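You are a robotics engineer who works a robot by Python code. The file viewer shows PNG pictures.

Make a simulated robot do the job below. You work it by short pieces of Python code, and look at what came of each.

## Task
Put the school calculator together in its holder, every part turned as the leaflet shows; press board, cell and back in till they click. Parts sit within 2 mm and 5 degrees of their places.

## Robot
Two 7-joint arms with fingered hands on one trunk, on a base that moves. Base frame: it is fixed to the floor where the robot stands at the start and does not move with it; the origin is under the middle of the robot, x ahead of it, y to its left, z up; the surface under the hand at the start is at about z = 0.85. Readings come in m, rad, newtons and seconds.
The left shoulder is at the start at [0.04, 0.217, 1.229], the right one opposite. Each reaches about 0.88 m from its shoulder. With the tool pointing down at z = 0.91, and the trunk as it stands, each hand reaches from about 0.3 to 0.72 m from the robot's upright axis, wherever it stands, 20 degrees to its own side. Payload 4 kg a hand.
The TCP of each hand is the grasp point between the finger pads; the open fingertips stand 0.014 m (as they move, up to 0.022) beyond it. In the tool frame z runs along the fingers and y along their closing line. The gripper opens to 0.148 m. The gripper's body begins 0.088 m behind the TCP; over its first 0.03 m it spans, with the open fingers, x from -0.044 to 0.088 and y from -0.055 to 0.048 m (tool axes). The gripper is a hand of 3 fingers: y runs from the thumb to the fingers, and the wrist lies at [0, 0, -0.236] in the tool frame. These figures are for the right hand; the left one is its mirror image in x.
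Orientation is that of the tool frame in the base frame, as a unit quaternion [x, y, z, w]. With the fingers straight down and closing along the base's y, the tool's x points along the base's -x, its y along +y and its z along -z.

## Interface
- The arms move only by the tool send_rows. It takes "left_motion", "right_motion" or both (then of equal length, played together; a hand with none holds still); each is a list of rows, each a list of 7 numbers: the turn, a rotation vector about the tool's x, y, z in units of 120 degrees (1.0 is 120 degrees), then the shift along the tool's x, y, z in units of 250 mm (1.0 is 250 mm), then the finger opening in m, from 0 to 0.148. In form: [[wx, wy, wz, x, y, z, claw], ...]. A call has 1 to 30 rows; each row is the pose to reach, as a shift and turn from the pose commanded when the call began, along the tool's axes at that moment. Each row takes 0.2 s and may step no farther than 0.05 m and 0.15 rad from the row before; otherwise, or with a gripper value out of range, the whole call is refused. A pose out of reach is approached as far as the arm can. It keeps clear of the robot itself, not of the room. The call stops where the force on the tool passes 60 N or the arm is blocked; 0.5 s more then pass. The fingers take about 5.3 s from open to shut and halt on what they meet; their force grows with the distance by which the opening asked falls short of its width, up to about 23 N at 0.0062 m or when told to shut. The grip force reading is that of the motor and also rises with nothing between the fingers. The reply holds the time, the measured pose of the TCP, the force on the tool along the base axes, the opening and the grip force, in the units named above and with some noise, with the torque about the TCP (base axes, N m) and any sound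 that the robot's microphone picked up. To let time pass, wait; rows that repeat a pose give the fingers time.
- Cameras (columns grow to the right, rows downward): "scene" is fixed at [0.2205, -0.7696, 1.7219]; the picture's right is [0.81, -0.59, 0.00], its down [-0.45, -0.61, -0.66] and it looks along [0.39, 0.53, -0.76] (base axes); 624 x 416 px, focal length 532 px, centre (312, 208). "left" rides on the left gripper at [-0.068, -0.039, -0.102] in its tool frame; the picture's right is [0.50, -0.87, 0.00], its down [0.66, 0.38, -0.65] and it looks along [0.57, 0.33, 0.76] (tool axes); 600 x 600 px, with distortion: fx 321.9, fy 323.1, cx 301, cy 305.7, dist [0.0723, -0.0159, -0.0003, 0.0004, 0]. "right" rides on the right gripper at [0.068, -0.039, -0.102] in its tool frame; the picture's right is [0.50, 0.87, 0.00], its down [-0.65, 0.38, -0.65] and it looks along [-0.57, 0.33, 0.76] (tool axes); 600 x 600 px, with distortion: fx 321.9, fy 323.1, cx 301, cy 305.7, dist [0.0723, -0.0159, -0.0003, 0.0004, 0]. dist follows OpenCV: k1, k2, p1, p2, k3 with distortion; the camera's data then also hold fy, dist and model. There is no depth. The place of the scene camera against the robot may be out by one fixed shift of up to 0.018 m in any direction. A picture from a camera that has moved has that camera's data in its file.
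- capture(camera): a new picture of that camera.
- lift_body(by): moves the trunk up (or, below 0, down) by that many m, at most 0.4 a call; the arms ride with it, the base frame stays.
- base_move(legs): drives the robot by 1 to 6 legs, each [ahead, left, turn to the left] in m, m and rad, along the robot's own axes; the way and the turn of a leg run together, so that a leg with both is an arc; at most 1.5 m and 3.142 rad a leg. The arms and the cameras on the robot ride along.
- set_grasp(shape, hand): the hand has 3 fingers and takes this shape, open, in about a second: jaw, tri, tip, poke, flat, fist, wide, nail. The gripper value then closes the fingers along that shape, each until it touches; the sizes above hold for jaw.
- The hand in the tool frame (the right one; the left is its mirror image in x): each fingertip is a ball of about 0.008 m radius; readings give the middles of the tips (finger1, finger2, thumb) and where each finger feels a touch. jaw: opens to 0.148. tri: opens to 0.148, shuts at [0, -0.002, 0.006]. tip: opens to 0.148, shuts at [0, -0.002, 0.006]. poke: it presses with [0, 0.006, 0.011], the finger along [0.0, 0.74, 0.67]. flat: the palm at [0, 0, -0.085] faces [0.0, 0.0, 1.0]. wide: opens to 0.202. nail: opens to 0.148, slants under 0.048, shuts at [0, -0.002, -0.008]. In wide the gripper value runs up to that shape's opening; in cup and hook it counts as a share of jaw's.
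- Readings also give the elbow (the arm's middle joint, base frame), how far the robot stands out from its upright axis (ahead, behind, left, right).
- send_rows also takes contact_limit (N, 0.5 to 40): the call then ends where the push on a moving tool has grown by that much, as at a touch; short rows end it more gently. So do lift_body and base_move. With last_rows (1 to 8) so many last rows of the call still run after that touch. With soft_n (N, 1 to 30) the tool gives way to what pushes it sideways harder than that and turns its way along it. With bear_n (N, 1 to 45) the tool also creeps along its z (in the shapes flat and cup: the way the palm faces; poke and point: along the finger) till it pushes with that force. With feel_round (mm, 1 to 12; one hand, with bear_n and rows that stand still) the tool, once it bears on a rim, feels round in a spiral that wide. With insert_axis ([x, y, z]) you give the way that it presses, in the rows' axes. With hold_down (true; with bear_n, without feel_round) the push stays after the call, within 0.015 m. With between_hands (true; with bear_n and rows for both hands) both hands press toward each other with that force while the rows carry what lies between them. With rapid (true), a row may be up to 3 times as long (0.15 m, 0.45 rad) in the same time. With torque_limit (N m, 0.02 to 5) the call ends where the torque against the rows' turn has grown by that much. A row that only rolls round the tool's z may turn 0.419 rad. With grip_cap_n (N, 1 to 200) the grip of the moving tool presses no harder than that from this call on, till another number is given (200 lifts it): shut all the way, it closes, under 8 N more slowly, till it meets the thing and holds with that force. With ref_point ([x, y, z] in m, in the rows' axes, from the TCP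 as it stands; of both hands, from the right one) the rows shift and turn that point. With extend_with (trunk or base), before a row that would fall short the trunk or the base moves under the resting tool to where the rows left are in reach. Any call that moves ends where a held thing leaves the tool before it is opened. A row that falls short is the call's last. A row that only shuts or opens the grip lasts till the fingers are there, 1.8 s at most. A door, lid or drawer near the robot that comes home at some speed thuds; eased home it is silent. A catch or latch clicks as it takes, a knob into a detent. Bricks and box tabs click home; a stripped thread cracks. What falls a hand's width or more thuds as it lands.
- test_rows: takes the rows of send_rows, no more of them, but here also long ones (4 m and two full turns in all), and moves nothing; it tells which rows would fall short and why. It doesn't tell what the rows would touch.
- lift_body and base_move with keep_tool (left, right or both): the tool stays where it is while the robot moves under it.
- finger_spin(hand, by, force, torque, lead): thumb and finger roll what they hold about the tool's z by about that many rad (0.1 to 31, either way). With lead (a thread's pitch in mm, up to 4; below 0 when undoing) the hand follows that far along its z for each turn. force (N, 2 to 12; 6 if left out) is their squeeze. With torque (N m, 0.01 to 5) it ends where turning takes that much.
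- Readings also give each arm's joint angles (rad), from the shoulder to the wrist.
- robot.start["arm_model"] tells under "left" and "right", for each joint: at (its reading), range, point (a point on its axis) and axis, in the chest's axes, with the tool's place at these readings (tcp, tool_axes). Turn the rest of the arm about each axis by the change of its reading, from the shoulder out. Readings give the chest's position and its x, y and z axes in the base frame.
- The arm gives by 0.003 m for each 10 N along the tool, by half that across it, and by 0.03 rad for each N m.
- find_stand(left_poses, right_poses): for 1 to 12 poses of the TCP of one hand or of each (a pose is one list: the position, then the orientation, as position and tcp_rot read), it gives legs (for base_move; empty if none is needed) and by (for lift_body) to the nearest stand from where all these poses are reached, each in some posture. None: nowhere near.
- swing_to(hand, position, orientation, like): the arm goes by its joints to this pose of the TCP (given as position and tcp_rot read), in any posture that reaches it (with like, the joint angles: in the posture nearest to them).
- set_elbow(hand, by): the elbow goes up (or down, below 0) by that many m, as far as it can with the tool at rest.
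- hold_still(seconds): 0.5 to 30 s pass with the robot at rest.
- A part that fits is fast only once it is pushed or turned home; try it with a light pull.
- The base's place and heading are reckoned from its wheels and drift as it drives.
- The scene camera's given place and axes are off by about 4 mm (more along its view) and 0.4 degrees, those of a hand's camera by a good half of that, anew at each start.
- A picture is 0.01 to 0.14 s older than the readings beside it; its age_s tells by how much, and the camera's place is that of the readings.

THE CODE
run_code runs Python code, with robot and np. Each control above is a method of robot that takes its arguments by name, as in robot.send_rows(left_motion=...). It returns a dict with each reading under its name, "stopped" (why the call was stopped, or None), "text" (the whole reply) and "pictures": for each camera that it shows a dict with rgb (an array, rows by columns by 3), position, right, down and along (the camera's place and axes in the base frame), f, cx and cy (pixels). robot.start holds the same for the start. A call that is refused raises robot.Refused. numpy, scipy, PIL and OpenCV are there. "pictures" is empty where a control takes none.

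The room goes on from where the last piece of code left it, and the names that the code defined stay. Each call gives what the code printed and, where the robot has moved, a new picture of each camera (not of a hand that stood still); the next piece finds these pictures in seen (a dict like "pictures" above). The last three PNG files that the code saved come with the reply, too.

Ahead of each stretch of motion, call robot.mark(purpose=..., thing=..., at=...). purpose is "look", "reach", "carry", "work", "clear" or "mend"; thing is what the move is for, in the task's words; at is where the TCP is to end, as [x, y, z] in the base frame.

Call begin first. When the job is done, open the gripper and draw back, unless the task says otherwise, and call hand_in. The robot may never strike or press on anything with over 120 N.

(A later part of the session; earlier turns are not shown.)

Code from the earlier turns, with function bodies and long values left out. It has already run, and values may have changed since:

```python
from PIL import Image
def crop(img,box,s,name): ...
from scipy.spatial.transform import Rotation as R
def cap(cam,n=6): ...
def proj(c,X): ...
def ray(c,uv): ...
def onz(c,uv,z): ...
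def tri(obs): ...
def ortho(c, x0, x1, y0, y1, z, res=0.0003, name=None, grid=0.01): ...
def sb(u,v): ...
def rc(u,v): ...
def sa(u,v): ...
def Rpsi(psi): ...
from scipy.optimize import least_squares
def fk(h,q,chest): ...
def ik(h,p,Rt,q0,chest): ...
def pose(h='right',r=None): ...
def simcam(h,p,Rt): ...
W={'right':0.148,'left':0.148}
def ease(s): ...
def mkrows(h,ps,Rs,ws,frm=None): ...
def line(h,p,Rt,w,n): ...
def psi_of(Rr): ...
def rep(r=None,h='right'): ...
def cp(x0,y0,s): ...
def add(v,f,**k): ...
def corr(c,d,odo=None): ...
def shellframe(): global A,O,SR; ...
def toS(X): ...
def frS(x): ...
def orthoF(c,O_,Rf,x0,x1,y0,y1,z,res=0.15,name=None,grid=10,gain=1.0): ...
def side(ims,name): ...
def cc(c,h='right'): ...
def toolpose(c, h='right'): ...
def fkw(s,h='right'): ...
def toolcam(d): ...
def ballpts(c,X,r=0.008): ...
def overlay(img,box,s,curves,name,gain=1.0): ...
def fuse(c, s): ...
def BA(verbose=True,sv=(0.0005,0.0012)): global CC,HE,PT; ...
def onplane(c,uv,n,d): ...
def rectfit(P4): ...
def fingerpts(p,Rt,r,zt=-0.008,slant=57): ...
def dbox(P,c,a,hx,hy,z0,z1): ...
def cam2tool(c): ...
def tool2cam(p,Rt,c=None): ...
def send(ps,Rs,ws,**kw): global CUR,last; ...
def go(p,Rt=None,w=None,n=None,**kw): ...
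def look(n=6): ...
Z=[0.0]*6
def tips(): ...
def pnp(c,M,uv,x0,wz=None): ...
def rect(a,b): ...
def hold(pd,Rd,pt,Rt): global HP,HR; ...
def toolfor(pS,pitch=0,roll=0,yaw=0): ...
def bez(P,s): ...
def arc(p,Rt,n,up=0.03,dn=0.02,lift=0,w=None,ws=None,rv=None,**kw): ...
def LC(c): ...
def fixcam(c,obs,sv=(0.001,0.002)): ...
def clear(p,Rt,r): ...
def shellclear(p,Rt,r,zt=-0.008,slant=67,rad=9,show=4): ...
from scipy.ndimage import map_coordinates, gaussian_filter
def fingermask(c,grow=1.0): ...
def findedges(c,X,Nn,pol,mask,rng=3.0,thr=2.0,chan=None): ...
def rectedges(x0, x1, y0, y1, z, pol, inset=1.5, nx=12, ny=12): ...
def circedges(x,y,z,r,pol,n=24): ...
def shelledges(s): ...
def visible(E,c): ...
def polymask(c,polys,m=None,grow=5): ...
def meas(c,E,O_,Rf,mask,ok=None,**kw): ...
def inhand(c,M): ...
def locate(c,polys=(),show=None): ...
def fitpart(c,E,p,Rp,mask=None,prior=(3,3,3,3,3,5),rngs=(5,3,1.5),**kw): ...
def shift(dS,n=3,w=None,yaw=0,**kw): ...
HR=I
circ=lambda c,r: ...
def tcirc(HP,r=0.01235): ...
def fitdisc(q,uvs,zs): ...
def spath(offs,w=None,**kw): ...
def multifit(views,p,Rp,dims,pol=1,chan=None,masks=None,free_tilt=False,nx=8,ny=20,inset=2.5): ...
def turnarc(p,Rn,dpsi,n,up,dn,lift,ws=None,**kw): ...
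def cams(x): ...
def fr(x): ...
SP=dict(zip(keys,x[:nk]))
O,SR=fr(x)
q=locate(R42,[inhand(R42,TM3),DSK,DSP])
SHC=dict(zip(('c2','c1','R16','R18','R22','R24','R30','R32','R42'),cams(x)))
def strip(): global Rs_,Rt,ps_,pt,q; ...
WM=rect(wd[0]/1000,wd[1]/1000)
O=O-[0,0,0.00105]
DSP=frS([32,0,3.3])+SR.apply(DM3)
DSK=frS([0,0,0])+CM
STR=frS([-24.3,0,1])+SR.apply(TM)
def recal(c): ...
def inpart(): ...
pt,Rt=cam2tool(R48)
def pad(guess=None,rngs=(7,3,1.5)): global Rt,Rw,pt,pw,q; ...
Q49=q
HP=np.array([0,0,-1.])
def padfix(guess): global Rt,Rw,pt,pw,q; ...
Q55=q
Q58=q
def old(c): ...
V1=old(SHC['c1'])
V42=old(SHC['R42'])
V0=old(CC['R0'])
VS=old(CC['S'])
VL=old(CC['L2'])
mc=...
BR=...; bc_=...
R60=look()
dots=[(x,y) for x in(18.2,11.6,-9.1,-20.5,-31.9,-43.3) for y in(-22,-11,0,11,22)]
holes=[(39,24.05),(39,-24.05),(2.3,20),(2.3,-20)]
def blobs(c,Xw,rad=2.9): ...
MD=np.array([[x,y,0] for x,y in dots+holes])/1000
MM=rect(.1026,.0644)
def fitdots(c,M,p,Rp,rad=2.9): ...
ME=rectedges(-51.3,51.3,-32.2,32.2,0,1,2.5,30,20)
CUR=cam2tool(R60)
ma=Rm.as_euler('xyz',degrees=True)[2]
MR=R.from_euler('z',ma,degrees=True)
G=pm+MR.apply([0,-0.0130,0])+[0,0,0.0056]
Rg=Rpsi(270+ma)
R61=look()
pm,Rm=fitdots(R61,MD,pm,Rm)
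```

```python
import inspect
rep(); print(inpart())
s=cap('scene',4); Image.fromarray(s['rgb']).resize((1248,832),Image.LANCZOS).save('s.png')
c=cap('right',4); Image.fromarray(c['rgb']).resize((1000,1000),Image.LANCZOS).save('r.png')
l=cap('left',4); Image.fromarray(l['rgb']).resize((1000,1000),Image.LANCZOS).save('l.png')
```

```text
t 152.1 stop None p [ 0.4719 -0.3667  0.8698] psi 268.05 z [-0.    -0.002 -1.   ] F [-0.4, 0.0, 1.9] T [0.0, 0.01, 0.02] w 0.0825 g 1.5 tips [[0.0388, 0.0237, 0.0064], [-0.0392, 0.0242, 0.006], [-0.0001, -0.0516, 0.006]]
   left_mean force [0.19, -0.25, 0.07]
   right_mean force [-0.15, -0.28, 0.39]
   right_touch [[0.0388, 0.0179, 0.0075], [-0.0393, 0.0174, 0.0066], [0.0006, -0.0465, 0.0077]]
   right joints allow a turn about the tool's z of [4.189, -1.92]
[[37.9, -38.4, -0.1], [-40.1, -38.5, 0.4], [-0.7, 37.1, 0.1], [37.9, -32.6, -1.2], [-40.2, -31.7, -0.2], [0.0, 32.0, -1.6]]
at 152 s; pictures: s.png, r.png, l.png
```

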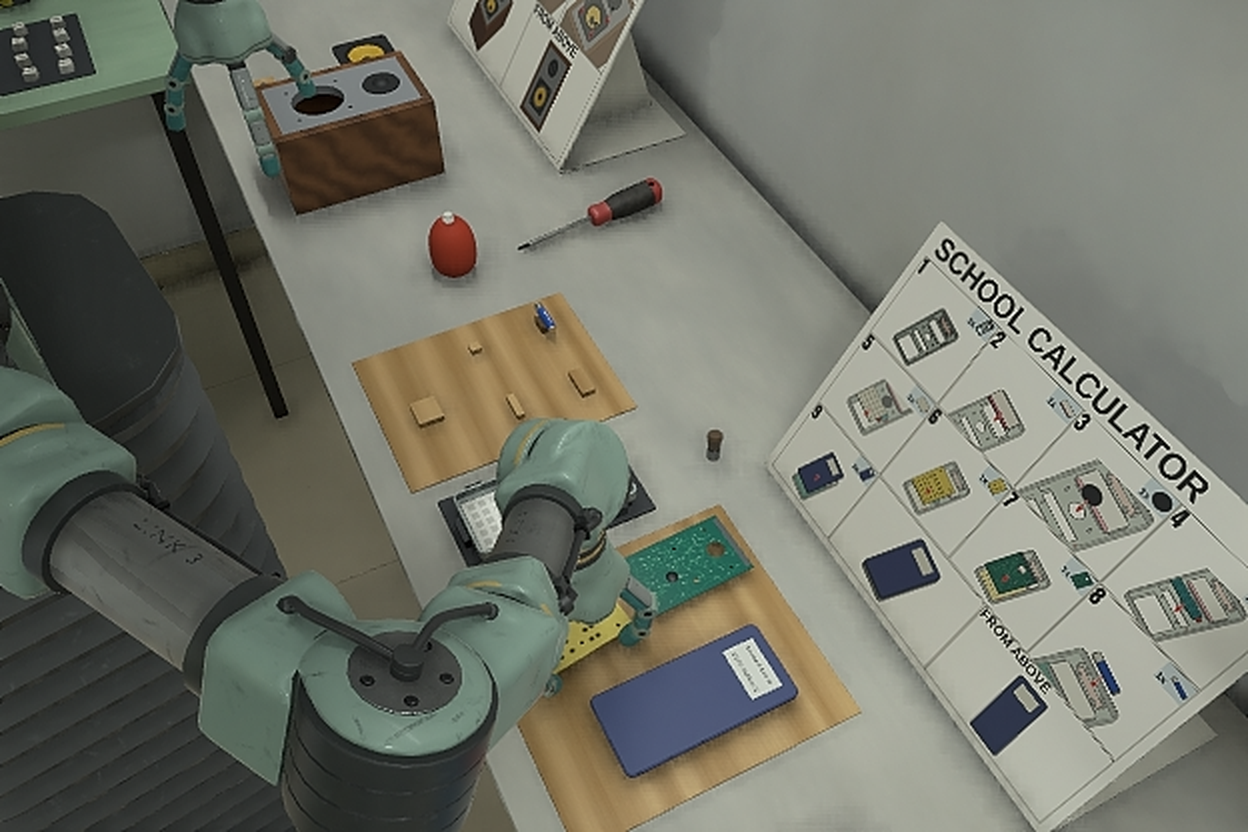

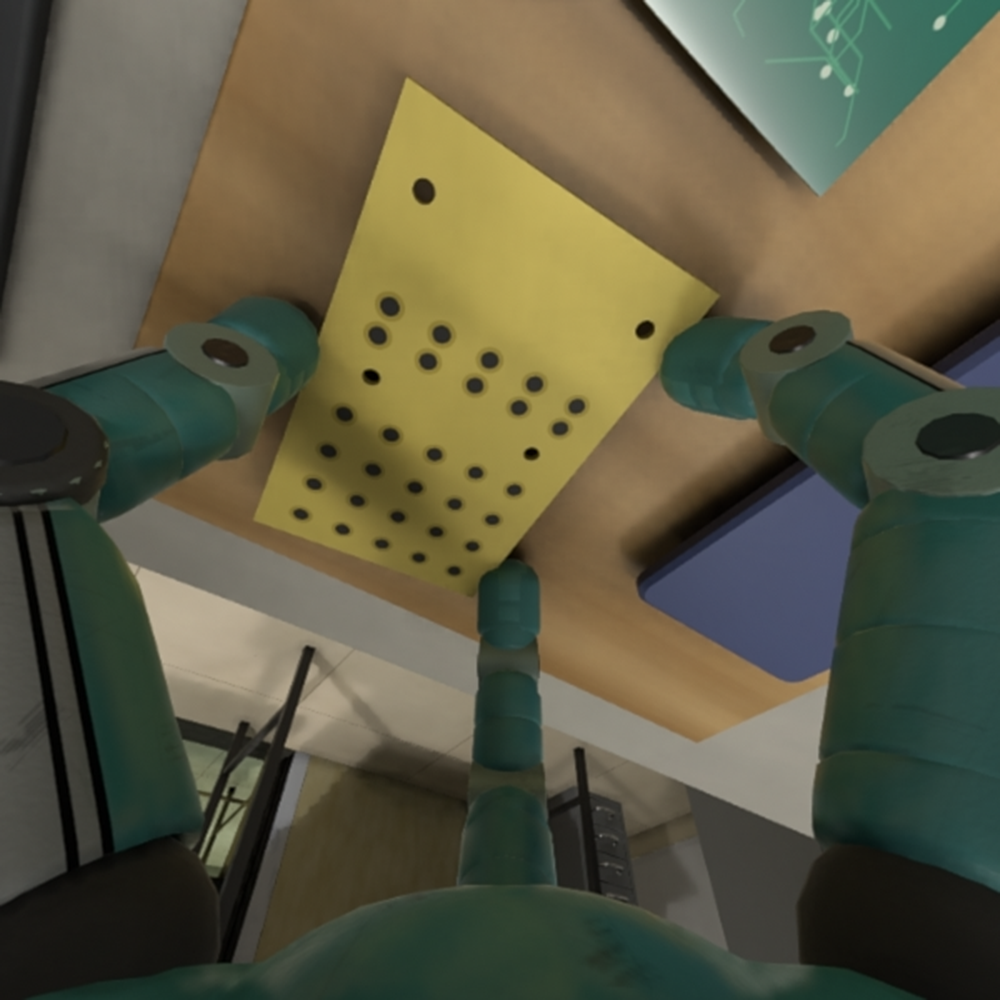

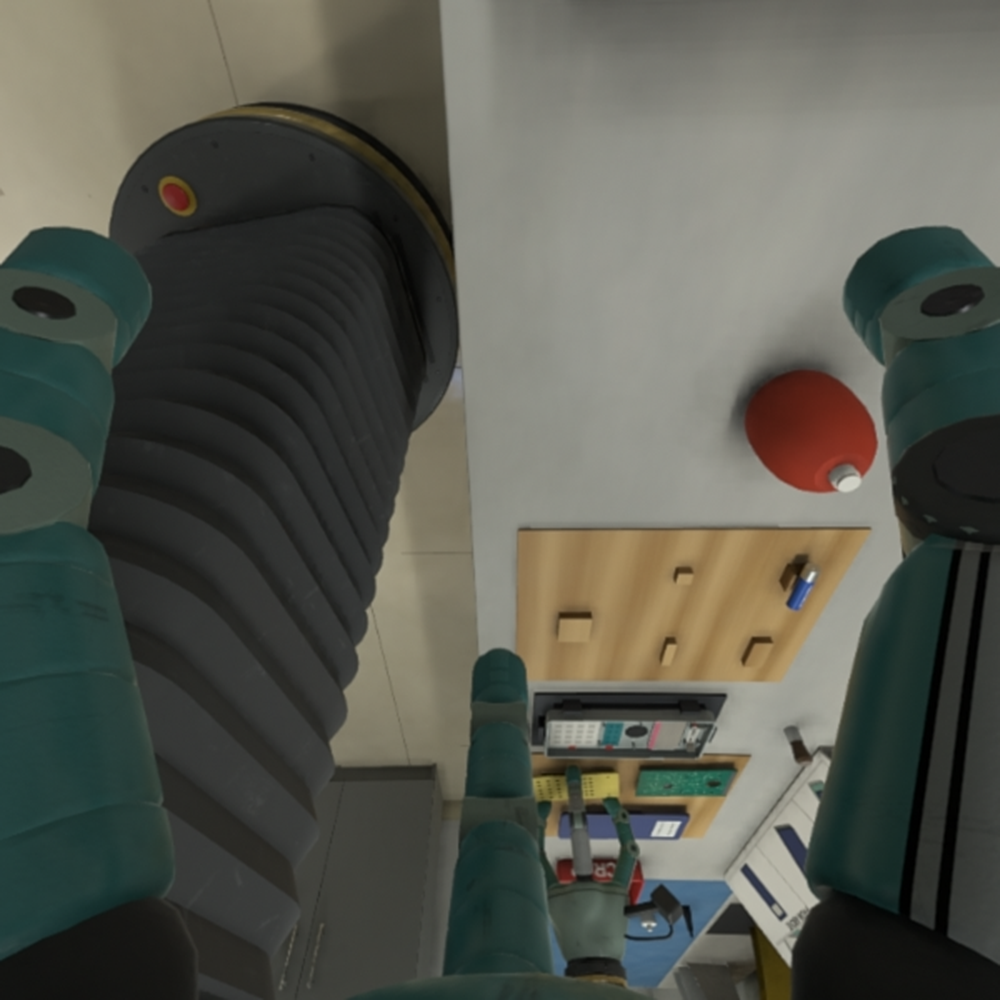

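```python
pt,Rt=toolfor([-39,0,20])
print(pt,psi_of(Rt))
robot.mark(purpose="carry",thing="yellow contact sheet",at=[float(x) for x in pt])
W['right']=0.080
p0,R0_=CUR
send([p0+[0,0,z] for z in (0,0.003,0.009)],[R0_]*3,[0.080]*3,grip_cap_n=3.5)
print(inpart())
c=look(); R62=c
ptc,Rtc=cam2tool(c)
a,b=fitdots(c,MD,ptc+Rtc.apply(HP),Rtc*HR)
print((Rtc.inv().apply(a-ptc)*1000).round(1),((Rtc*HR).inv()*b).as_euler('xyz',degrees=True).round(1))
```

```text
[ 0.50526689 -0.23363025  0.89006133] 259.842477808309
t 153.3 stop None p [ 0.4715 -0.3675  0.8776] psi 268.05 z [-0.    -0.002 -1.   ] F [-0.3, 0.0, 0.7] T [-0.01, -0.01, 0.02] w 0.0784 g 0.5 tips [[0.0381, 0.0227, 0.0052], [-0.0374, 0.024, 0.0056], [0.0004, -0.0495, 0.0061]]
   right_touch [[0.0392, 0.0203, 0.0131], [-0.0398, 0.02, 0.0128], [0.0002, -0.0438, 0.0056]]
   right joints allow a turn about the tool's z of [4.189, -1.92]
[[37.2, -37.4, 1.1], [-38.3, -38.3, 0.8], [-0.2, 35.0, 0.0], [38.3, -35.0, -6.8], [-40.7, -34.3, -6.4], [-0.4, 29.3, 0.5]]
fused [ 470.7 -366.2  877.6] 268.02 [-2.0e-04 -1.3e-03 -1.0e+00]  vs CUR [-0.2  1.1 -0.7]
dots [ 472.3 -354.2  869. ] in shell [ -51.6 -138.9    5.2] [ 5.2 -0.1  8.1] n 32 med 0.07
[  1.1 -12.1   8.6] [ 5.1 -0.  -0.1]
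at 153 s; pictures: scene, right
```

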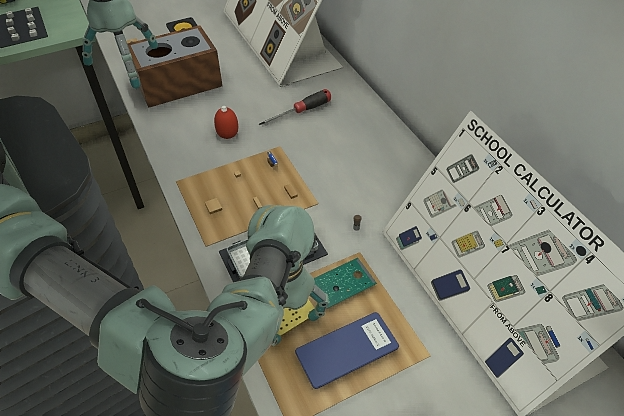

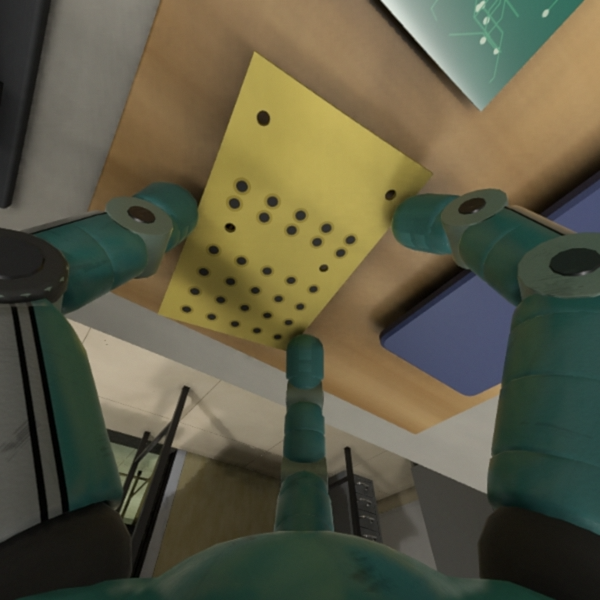

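```python
W['right']=0.0765
p0,R0_=CUR
send([p0],[R0_],[0.0765],grip_cap_n=3.5)
print(inpart())
c=look(); R63=c
ptc,Rtc=cam2tool(c)
a,b=fitdots(c,MD,a,b)
print((Rtc.inv().apply(a-ptc)*1000).round(1),((Rtc*HR).inv()*b).as_euler('xyz',degrees=True).round(1))
```

```text
t 153.8 stop None p [ 0.4717 -0.3674  0.8777] psi 268.05 z [-0.    -0.002 -1.   ] F [0.2, -0.3, 0.0] T [-0.03, 0.01, 0.0] w 0.0776 g 3.1 tips [[0.0371, 0.0228, 0.006], [-0.0374, 0.0242, 0.0056], [0.0004, -0.0495, 0.0061]]
   left_mean force [-0.26, -0.35, -0.08]
   right_mean force [-0.69, 0.29, 0.31]
   right_touch [[0.0394, 0.0197, 0.0138], [-0.0393, 0.0199, 0.014], [-0.0003, -0.0444, 0.007]]
   right joints allow a turn about the tool's z of [4.189, -1.92]
[[36.2, -37.5, 0.3], [-38.3, -38.5, 0.8], [-0.2, 35.0, 0.0], [38.5, -34.4, -7.5], [-40.2, -34.2, -7.6], [-0.9, 29.9, -0.9]]
fused [ 470.9 -366.1  877.7] 268.02 [ 0.     -0.0013 -1.    ]  vs CUR [-0.   1.2 -0.6]
dots [ 472.6 -354.   868.9] in shell [ -51.3 -138.7    5.1] [ 5.3 -0.2  8.1] n 33 med 0.06
[  1.3 -12.2   8.8] [ 5.2 -0.1 -0. ]
at 154 s; pictures: scene
```

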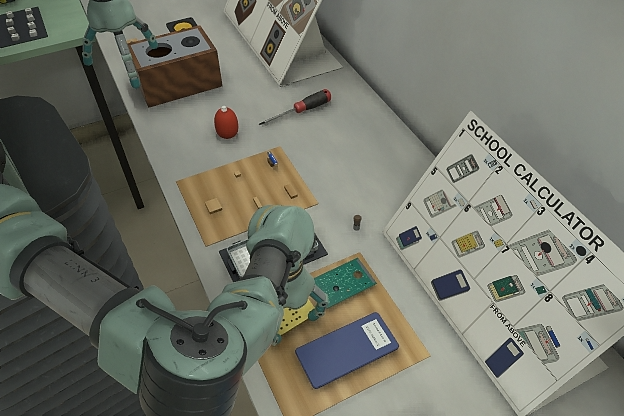

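```python
hold(a,b,ptc,Rtc)
pt,Rt=toolfor([-39,0,21],roll=5.2)
print(pt,toS(pt),psi_of(Rt),Rt.apply([0,0,1]))
robot.mark(purpose="carry",thing="yellow contact sheet",at=[float(x) for x in pt])
arc(pt,Rt,11,up=0.042,dn=0.014)
print(inpart())
c=look()
WP=frS([-65.3,0,1])+SR.apply(WM)
q=locate(c,[DSP,DSK,STR,WP,inhand(c,MM)]); Q64=q
ptc,Rtc=cam2tool(q)
a,b=fitdots(q,MD,ptc+Rtc.apply(HP),Rtc*HR)
print((Rtc.inv().apply(a-ptc)*1000).round(1),((Rtc*HR).inv()*b).as_euler('xyz',degrees=True).round(1))
overlay(q['f32'],(0,0,600,450),2.2,[(q['uv'],(255,0,0)),(q['puv'],(0,255,0))],'o.png',1.3);
```

```text
in hand [  1.3 -12.2   8.8]
[ 0.50517408 -0.2312441   0.89362273] [-40.29662975 -12.11857535  29.84004722] 259.8846981698963 [-0.00391681 -0.00235536 -0.99998956]
t 156.5 stop None p [ 0.5067 -0.2304  0.895 ] psi 260.02 z [-0.004 -0.002 -1.   ] F [0.5, 0.1, 0.0] T [-0.01, -0.02, 0.02] w 0.0773 g 2.3 tips [[0.0371, 0.0228, 0.006], [-0.0367, 0.0223, 0.0064], [0.0004, -0.0495, 0.0061]]
   right_touch [[0.0391, 0.0203, 0.014], [-0.0387, 0.0202, 0.0135], [0.0009, -0.0441, 0.0075]]
   right joints allow a turn about the tool's z of [4.189, -2.443]
[[35.7, -34.7, 5.9], [-38.1, -33.9, 5.7], [-0.7, 37.4, -0.8], [37.7, -33.0, -2.3], [-40.1, -32.5, -1.5], [-0.2, 31.9, -1.7]]
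fused [ 506.5 -231.5  894.8] 260.01 [-0.0043 -0.0018 -1.    ]  vs CUR [ 1.3 -0.2  1.2]
locate [-0.2 -1.  -0.8] n 51 med 0.05 tool in shell [-39.  -13.2  30.3]
dots [ 509.4 -220.8  885.1] in shell [-37.9  -1.1  21.3] [ 5.5 -0.1 -0. ] n 31 med 0.04
[  1.1 -12.1   9. ] [ 0.3 -0.1 -0.1]
at 157 s; pictures: scene, right, o.png
```

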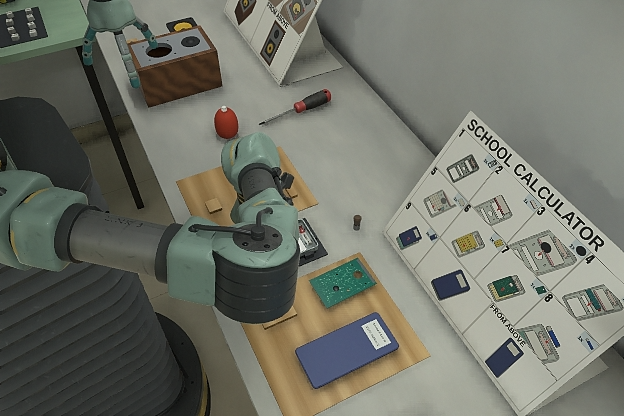

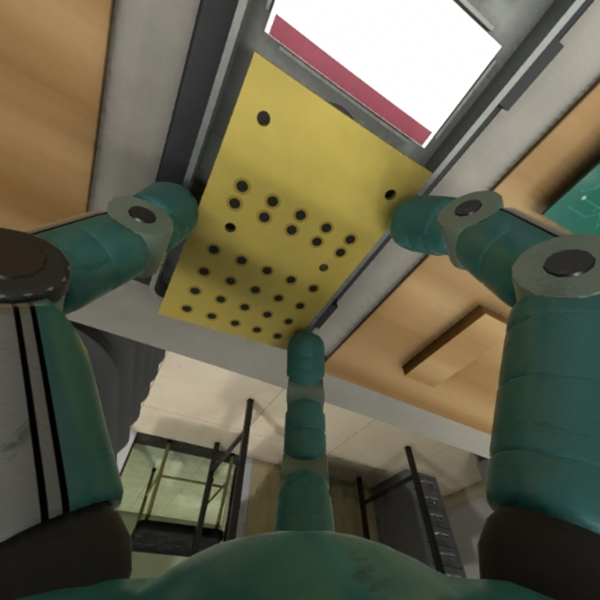

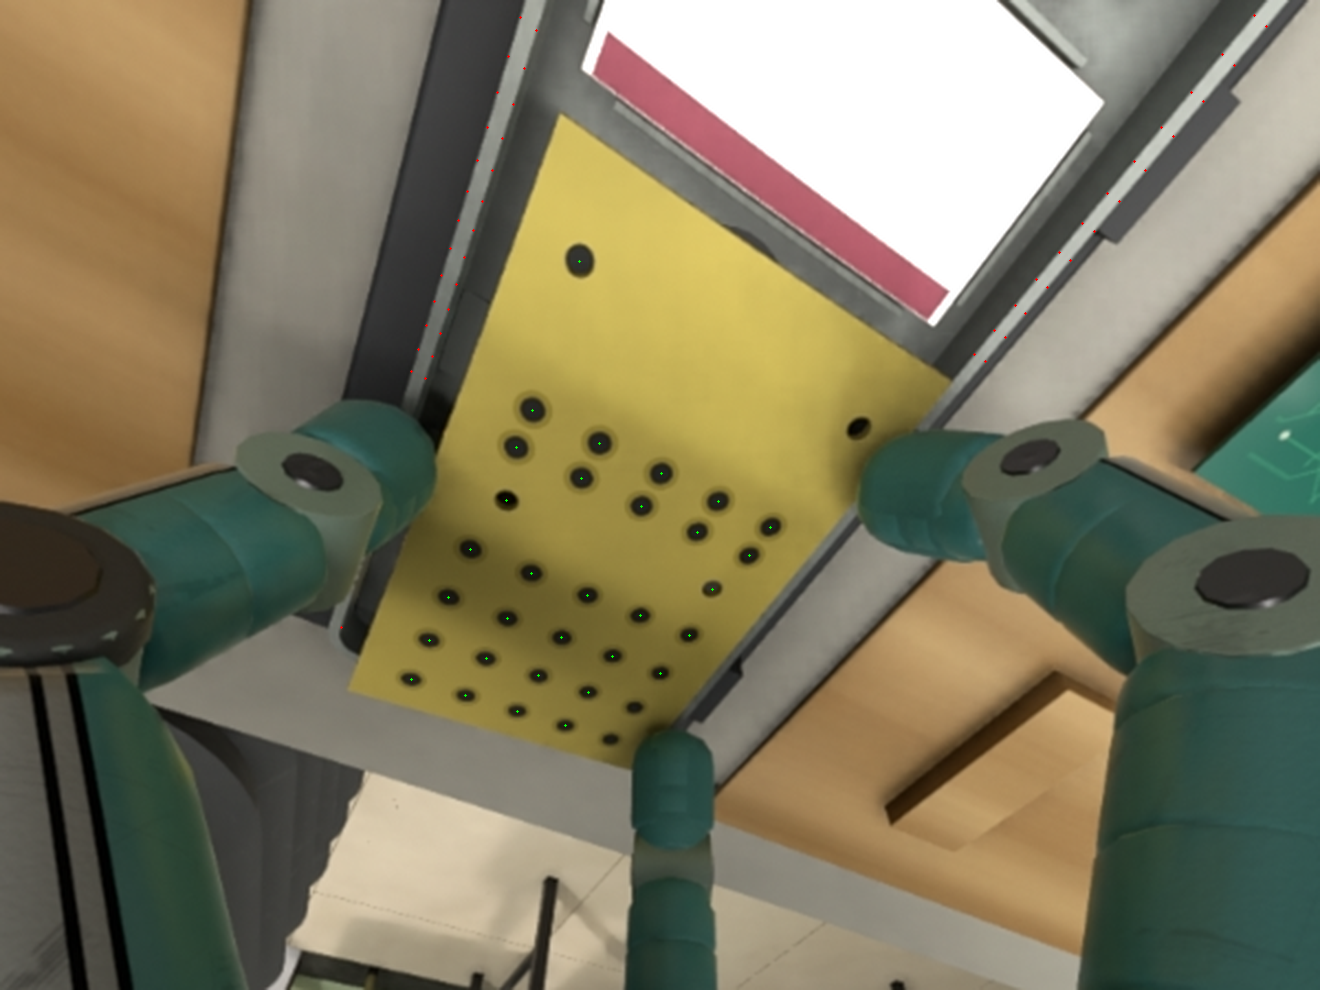

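```python
ims=[]
for v in (Q49,Q55,Q58,Q64):
    print(toS(v['position']).round(0))
    ims.append(orthoF(v,O,SR,-15,55,-42,42,2.5,res=0.13,gain=1.2))
Image.fromarray(np.vstack([np.hstack(ims[:2]),np.hstack(ims[2:])])).save('o.png')
```

```text
[-63.  66. 126.]
[ -1.   7. 124.]
[ -1.   2. 116.]
[ 25.  24. 129.]
at 157 s; pictures: o.png
```

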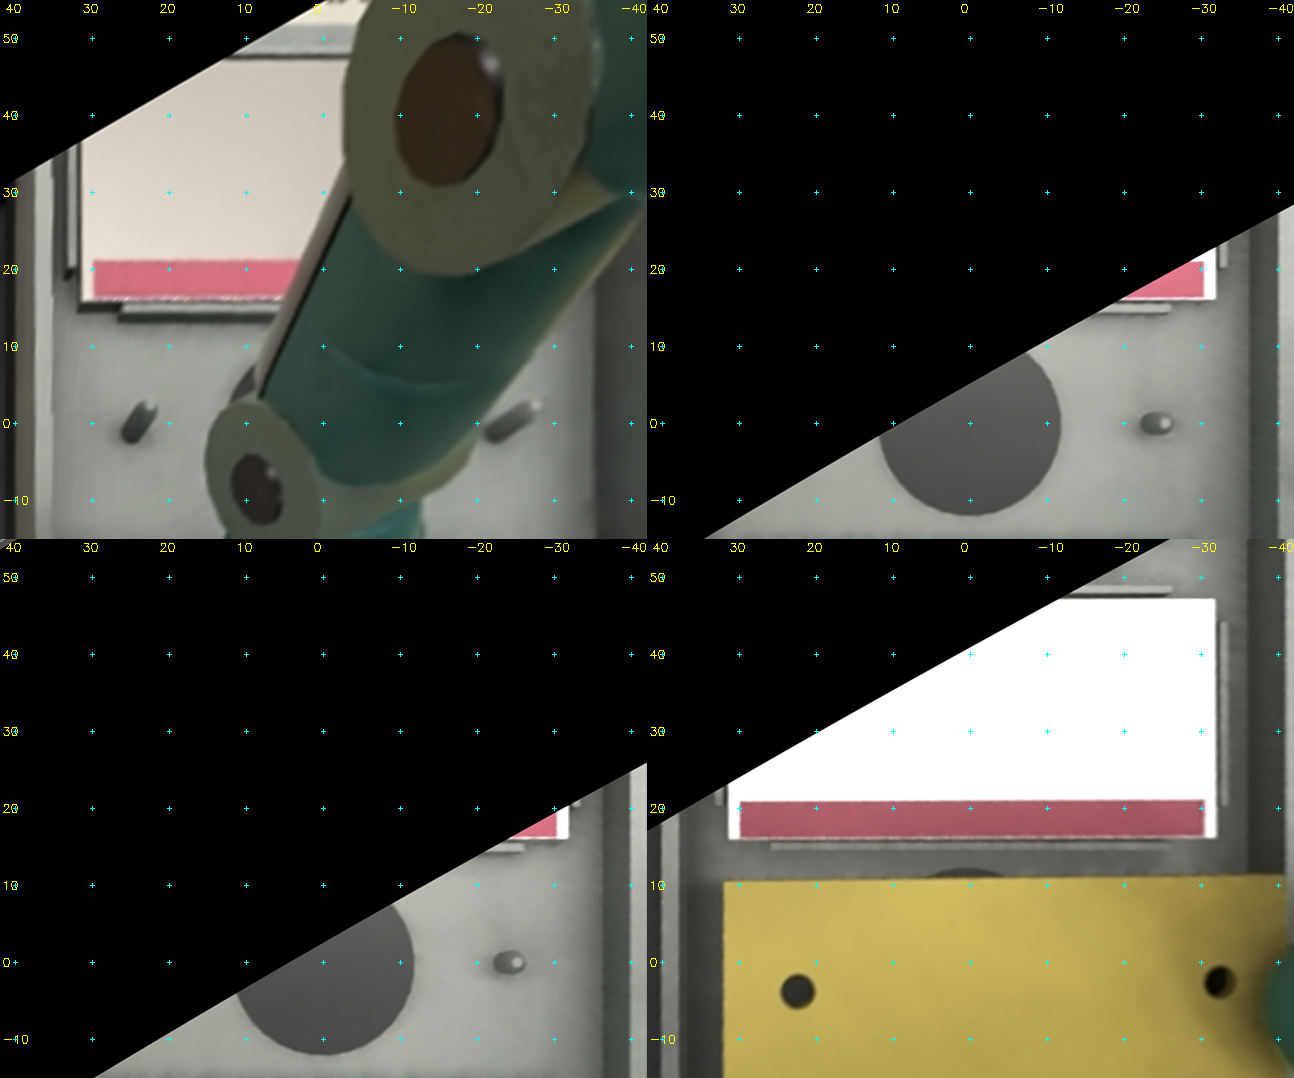

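```python
ED=np.array([[21.1,y,2.6,0,1,0,1,0,0,1] for y in np.linspace(-27,27,14)]+[[47.25,y,2.5,0,1,0,-1,0,0,1] for y in np.linspace(-29,29,14)],float)
def locate2(c,polys=(),polys2=()):
    m=polymask(c,list(polys)+list(polys2)); m2=polymask(c,polys2); E=shelledges(SP); Xw=frS(E[:,:3]); X2=frS(ED[:,:3]); d=np.zeros(6)
    for rng in(5,3,1.5):
        q=corr(c,d/1000); idx,uv,n=meas(q,E,O,SR,m,visible(E,q),rng=rng); i2,uv2,n2=meas(q,ED,O,SR,m2,rng=rng)
        X=np.vstack([Xw[idx],X2[i2]]); uv=np.vstack([uv,np.reshape(uv2,(-1,2))]); n=np.vstack([n,np.reshape(n2,(-1,2))])
        so=least_squares(lambda d:np.r_[((proj(corr(c,d/1000),X)-uv)*n).sum(1)/0.4,d/np.r_[[1.2]*3,[1.5]*3]],d,loss='cauchy',f_scale=rng); d=so.x
    q=corr(c,d/1000); print('locate',((cam2tool(q)[0]-cam2tool(c)[0])*1000).round(1),'n',len(idx),len(i2),'med %.2f'%(np.median(np.abs(so.fun))*.4),'tool in shell',toS(cam2tool(q)[0]).round(1))
    q['uv']=uv; return q
q=locate2(c,[DSP,DSK,STR,WP],[inhand(c,MM)])
ptc,Rtc=cam2tool(q); a,b=fitdots(q,MD,ptc+Rtc.apply(HP),Rtc*HR)
e=np.array([-39,-0.1,0])-toS(a); e[2]=-4.0; print(e)
spath([[e[0],e[1],-2],e,e],contact_limit=2.5)
c=look(); q=locate2(c,[DSP,DSK,STR,WP],[inhand(c,MM)]); Q65=q
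ptc,Rtc=cam2tool(q); a,b=fitdots(q,MD,ptc+Rtc.apply(HP),Rtc*HR); print(inpart())
```

```text
locate [-0.2 -1.  -0.8] n 51 18 med 0.08 tool in shell [-39.  -13.1  30.2]
dots [ 509.5 -220.8  885. ] in shell [-37.9  -1.1  21.2] [ 5.5 -0.1 -0.1] n 31 med 0.04
[-1.1408766   0.98948307 -4.        ]
t 157.4 stop None p [ 0.5057 -0.231   0.8899] psi 260.02 z [-0.004 -0.002 -1.   ] F [0.2, 0.4, 0.8] T [-0.03, -0.02, -0.03] w 0.0769 g 2.0 tips [[0.0371, 0.0228, 0.006], [-0.0372, 0.0244, 0.0066], [-0.0002, -0.0485, 0.0054]]
   right_touch [[0.039, 0.0208, 0.0139], [-0.0389, 0.0196, 0.0139], [-0.0004, -0.0432, 0.0071]]
   right joints allow a turn about the tool's z of [4.189, -2.618]
fused [ 505.4 -230.3  890. ] 260.02 [-3.1e-03  2.0e-04 -1.0e+00]  vs CUR [ 1.2 -0.3  0.4]
locate [-0.4 -0.6  0.3] n 63 17 med 0.06 tool in shell [-40.5 -11.9  26.5]
dots [ 508.2 -219.6  881.5] in shell [-39.3  -0.1  17.7] [ 5.7  0.2 -0.1] n 32 med 0.05
[[35.7, -34.7, 5.9], [-38.6, -36.0, 5.7], [-1.3, 36.5, -0.0], [37.6, -33.4, -2.1], [-40.3, -31.9, -2.0], [-1.5, 31.1, -1.2]]
at 157 s; pictures: scene, right
```

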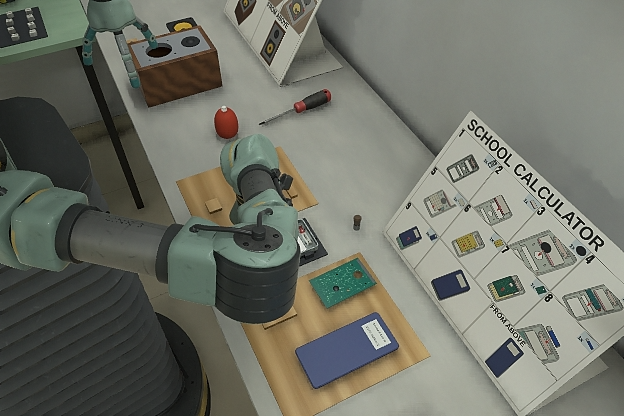

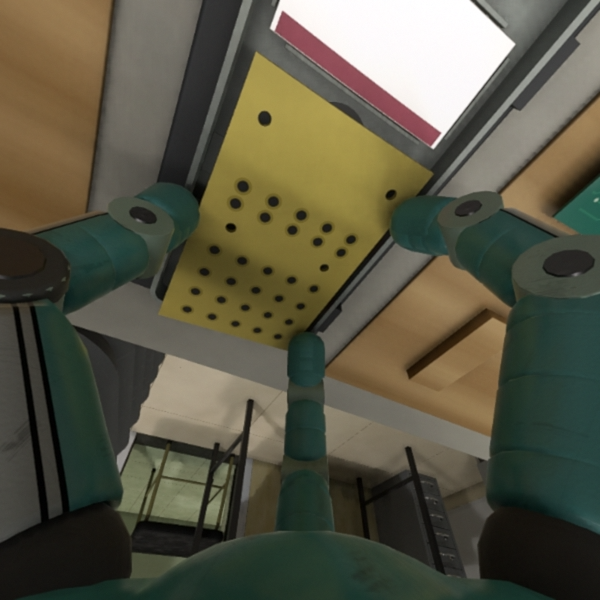

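```python
robot.mark(purpose="clear",thing="yellow contact sheet",at=[float(x) for x in CUR[0]])
spath([[0,0,0]],w=[0.092])
c=look(); YS=frS([-39,0,3])+SR.apply(MM)
q=locate2(c,[DSP,DSK,STR,WP],[YS]); Q66=q
a,b=fitdots(q,MD,frS([-39,0,4]),SR)
overlay(q['f32'],(0,0,600,450),2.2,[(q['uv'],(255,0,0)),(q['puv'],(0,255,0))],'o.png',1.3);
```

```text
t 158.3 stop None p [ 0.5057 -0.2312  0.8898] psi 260.02 z [-0.004 -0.002 -1.   ] F [0.2, 0.6, -0.9] T [0.0, -0.02, 0.01] w 0.0926 g 0.0 tips [[0.0467, 0.0265, 0.0066], [-0.0473, 0.0266, 0.006], [-0.0005, -0.0542, 0.0061]]
   left_mean force [0.1, 0.13, 0.08]
   right_mean force [0.08, -0.19, -0.3]
   right joints allow a turn about the tool's z of [4.189, -2.618]
fused [ 505.4 -230.6  889.9] 260.02 [-3.2e-03  4.0e-04 -1.0e+00]  vs CUR [ 1.2 -0.5  0.3]
locate [-0.4 -0.8  0.3] n 125 17 med 0.08 tool in shell [-40.5 -12.3  26.4]
dots [ 509.2 -219.6  867.4] in shell [-38.3   0.1   3.6] [ 0.1 -0.  -0.5] n 34 med 0.06
at 158 s; pictures: scene, right, o.png
```

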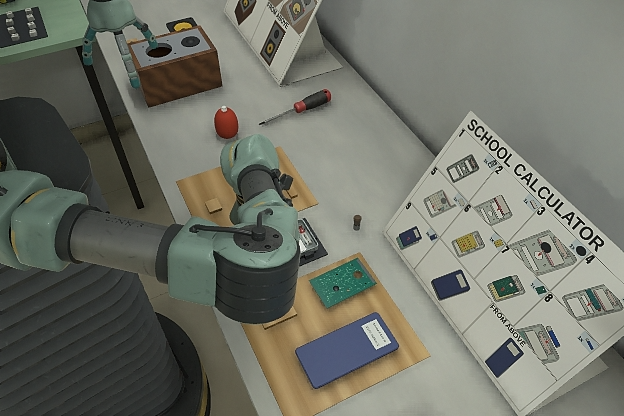

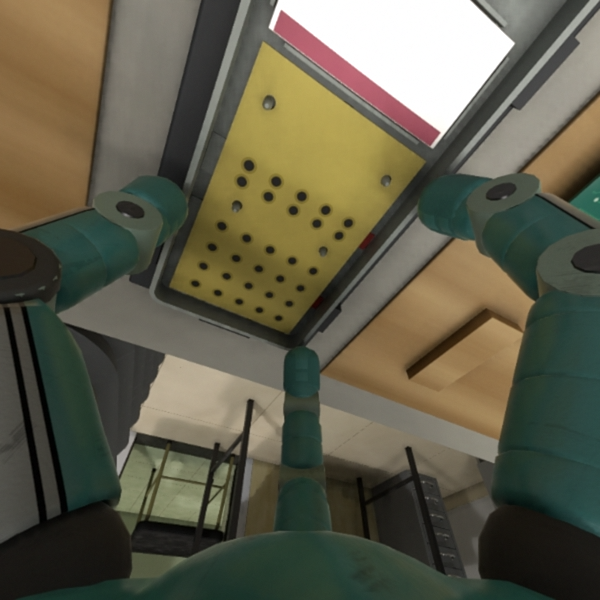

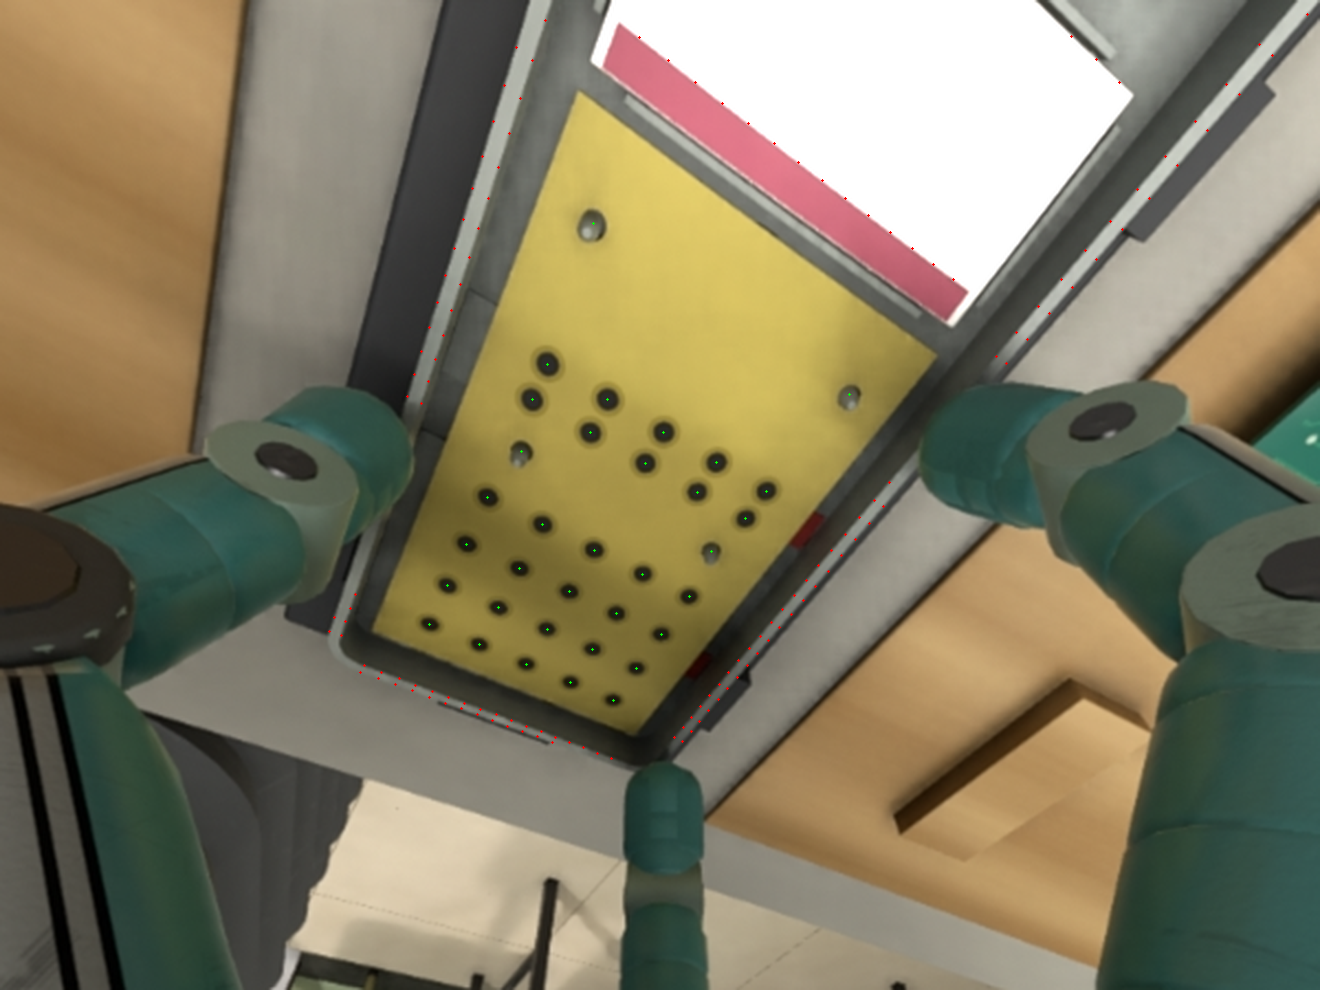

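```python
def fresh(V,cam,n=8):
    c=cap(cam,n); v=dict(V); v['rgb']=c['rgb']; v['f32']=c['f32']; print(cam,((c['position']-V['position'])*1000).round(1)); return v
VS2=fresh(VS,'scene'); VL2=fresh(VL,'left')
PB=np.array([0.600,-0.364,0.8635]); RB=R.from_euler('z',-7.4,degrees=True)
ims=[orthoF(v,PB,RB,-65,65,-45,45,0,res=0.22,gain=1.3) for v in (VS,VS2,VL2,V0,V1,R60)]
for v in (VS,VS2,VL2,V0,V1,R60): print(v['position'].round(3))
Image.fromarray(np.vstack([np.hstack(ims[:3]),np.hstack(ims[3:])])).save('o.png')
```

```text
scene [-6.6 -4.9  0.1]
left [-1.4  2.5  5.4]
[ 0.227 -0.765  1.722]
[ 0.227 -0.765  1.722]
[0.505 0.338 1.145]
[ 0.287 -0.322  1.248]
[ 0.387 -0.283  1.248]
[ 0.535 -0.333  0.984]
at 158 s; pictures: o.png
```

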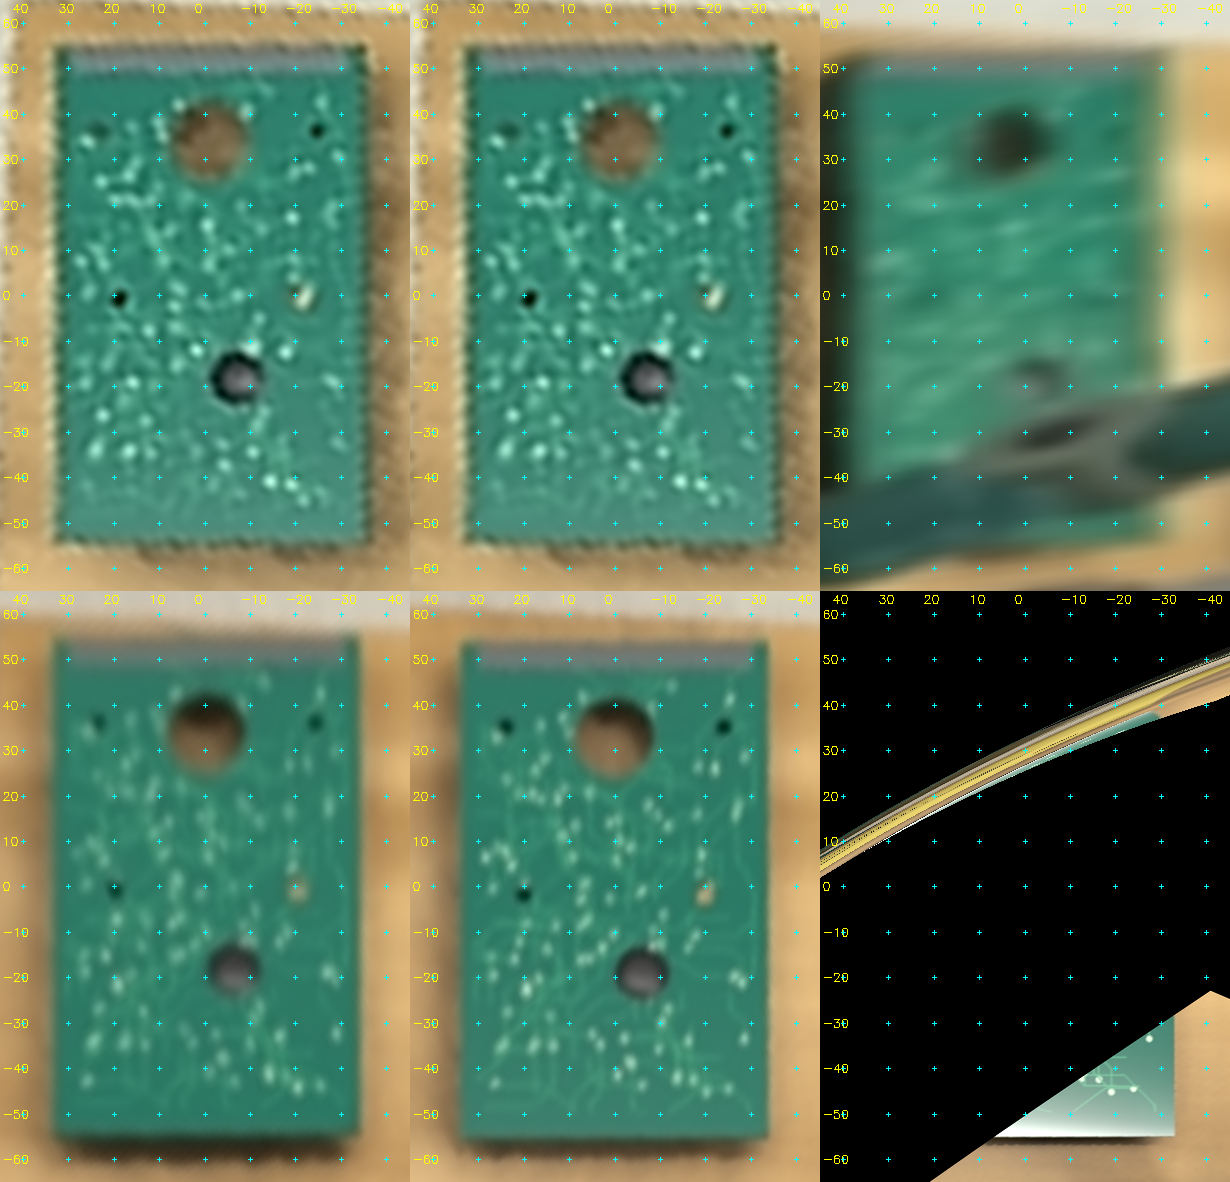

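```python
print([onz(VS2,uv,0.85).round(3) for uv in ((383,232),(517,414))] if True else '')
PB=np.array([0.5995,-0.364,0.8635])
Rg=Rpsi(262.6); G=PB+RB.apply([0,-0.0135,0])+[0,0,0.0055]
robot.mark(purpose="reach",thing="green circuit board",at=[float(x) for x in G])
arc(G+[0,0,0.022],Rg,11,up=0.025,dn=0.022,w=0.108)
c=look(); R67=c
overlay(c['f32'],(0,0,600,450),2.2,[],'o.png',1.3);
```

```text
[array([ 0.749, -0.315,  0.85 ]), array([ 0.677, -0.723,  0.85 ])]
t 161.0 stop None p [ 0.5971 -0.3779  0.893 ] psi 262.32 z [ 0.002 -0.    -1.   ] F [-0.3, 0.0, 0.5] T [-0.04, -0.01, 0.0] w 0.1064 g 0.0 tips [[0.0535, 0.0309, 0.0059], [-0.0537, 0.0304, 0.0055], [0.0009, -0.0618, 0.0053]]
   right joints allow a turn about the tool's z of [4.538, -1.571]
fused [ 597.8 -378.2  892.9] 262.32 [ 2.3e-03 -8.0e-04 -1.0e+00]  vs CUR [ 0.1 -0.8  1.9]
at 161 s; pictures: scene, right, o.png
```

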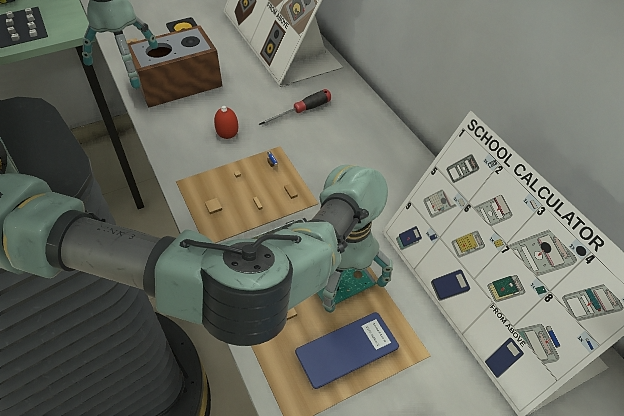

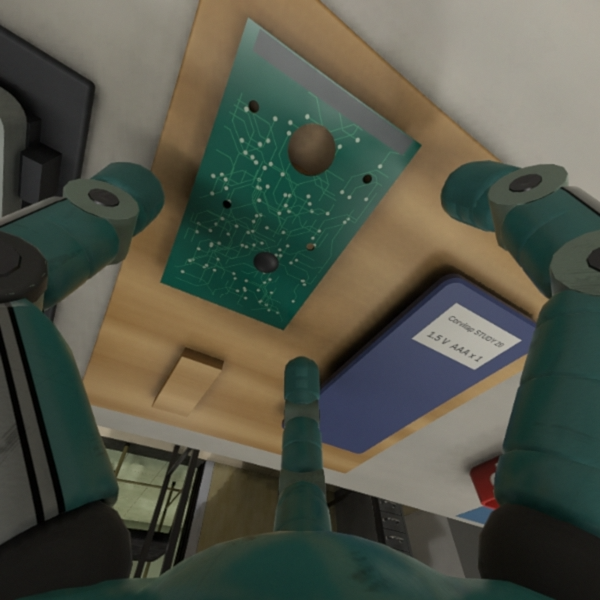

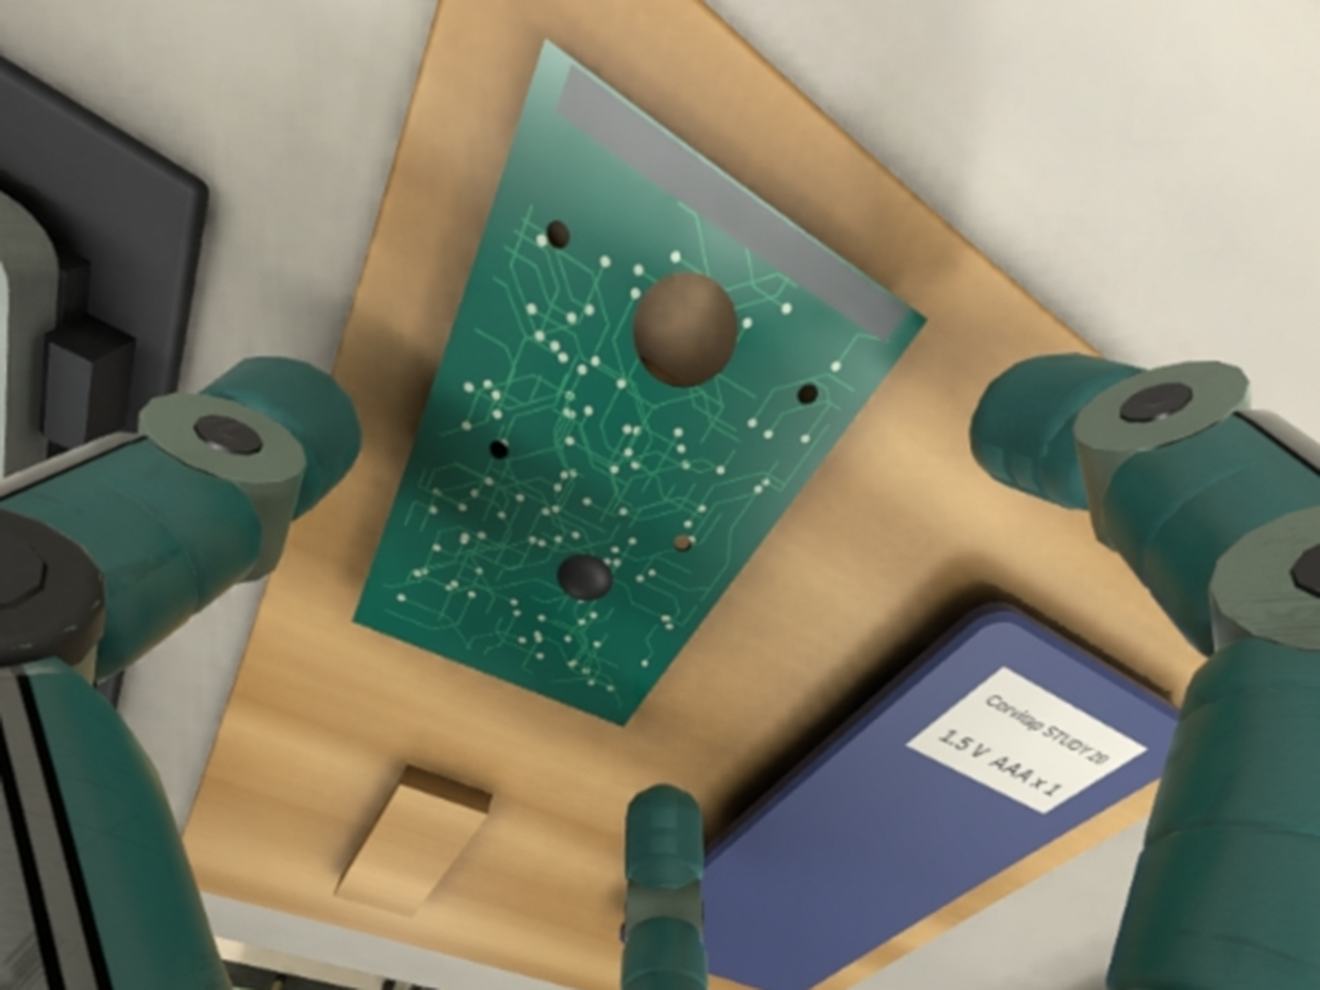

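```python
print((MD[np.argsort(-np.abs(MD[:,0]-0.02)<1)][-4:]*1000).round(2)); print((MD*1000).round(2)[:6])
CH=[-1,1,0.3]
pb,rb,db=multifit([R67,R60,R61,R62,VS2],PB,RB,[108.8,66],chan=CH,nx=24,ny=16)
orthoF(R67,pb,rb,-60,60,-40,40,0,res=0.1,gain=1.4,name='o.png');
```

```text
[[ -9.1  11.    0. ]
 [ -9.1  22.    0. ]
 [ 11.6  11.    0. ]
 [  2.3 -20.    0. ]]
[[ 18.2 -22.    0. ]
 [ 18.2 -11.    0. ]
 [ 18.2   0.    0. ]
 [ 18.2  11.    0. ]
 [ 18.2  22.    0. ]
 [ 11.6 -22.    0. ]]
[ 598.9 -364.4  862. ] [ 0.9  0.1 -7.5] [107.34  65.52] [41, 15, 6, 17, 80] med 0.26
at 161 s; pictures: o.png
```

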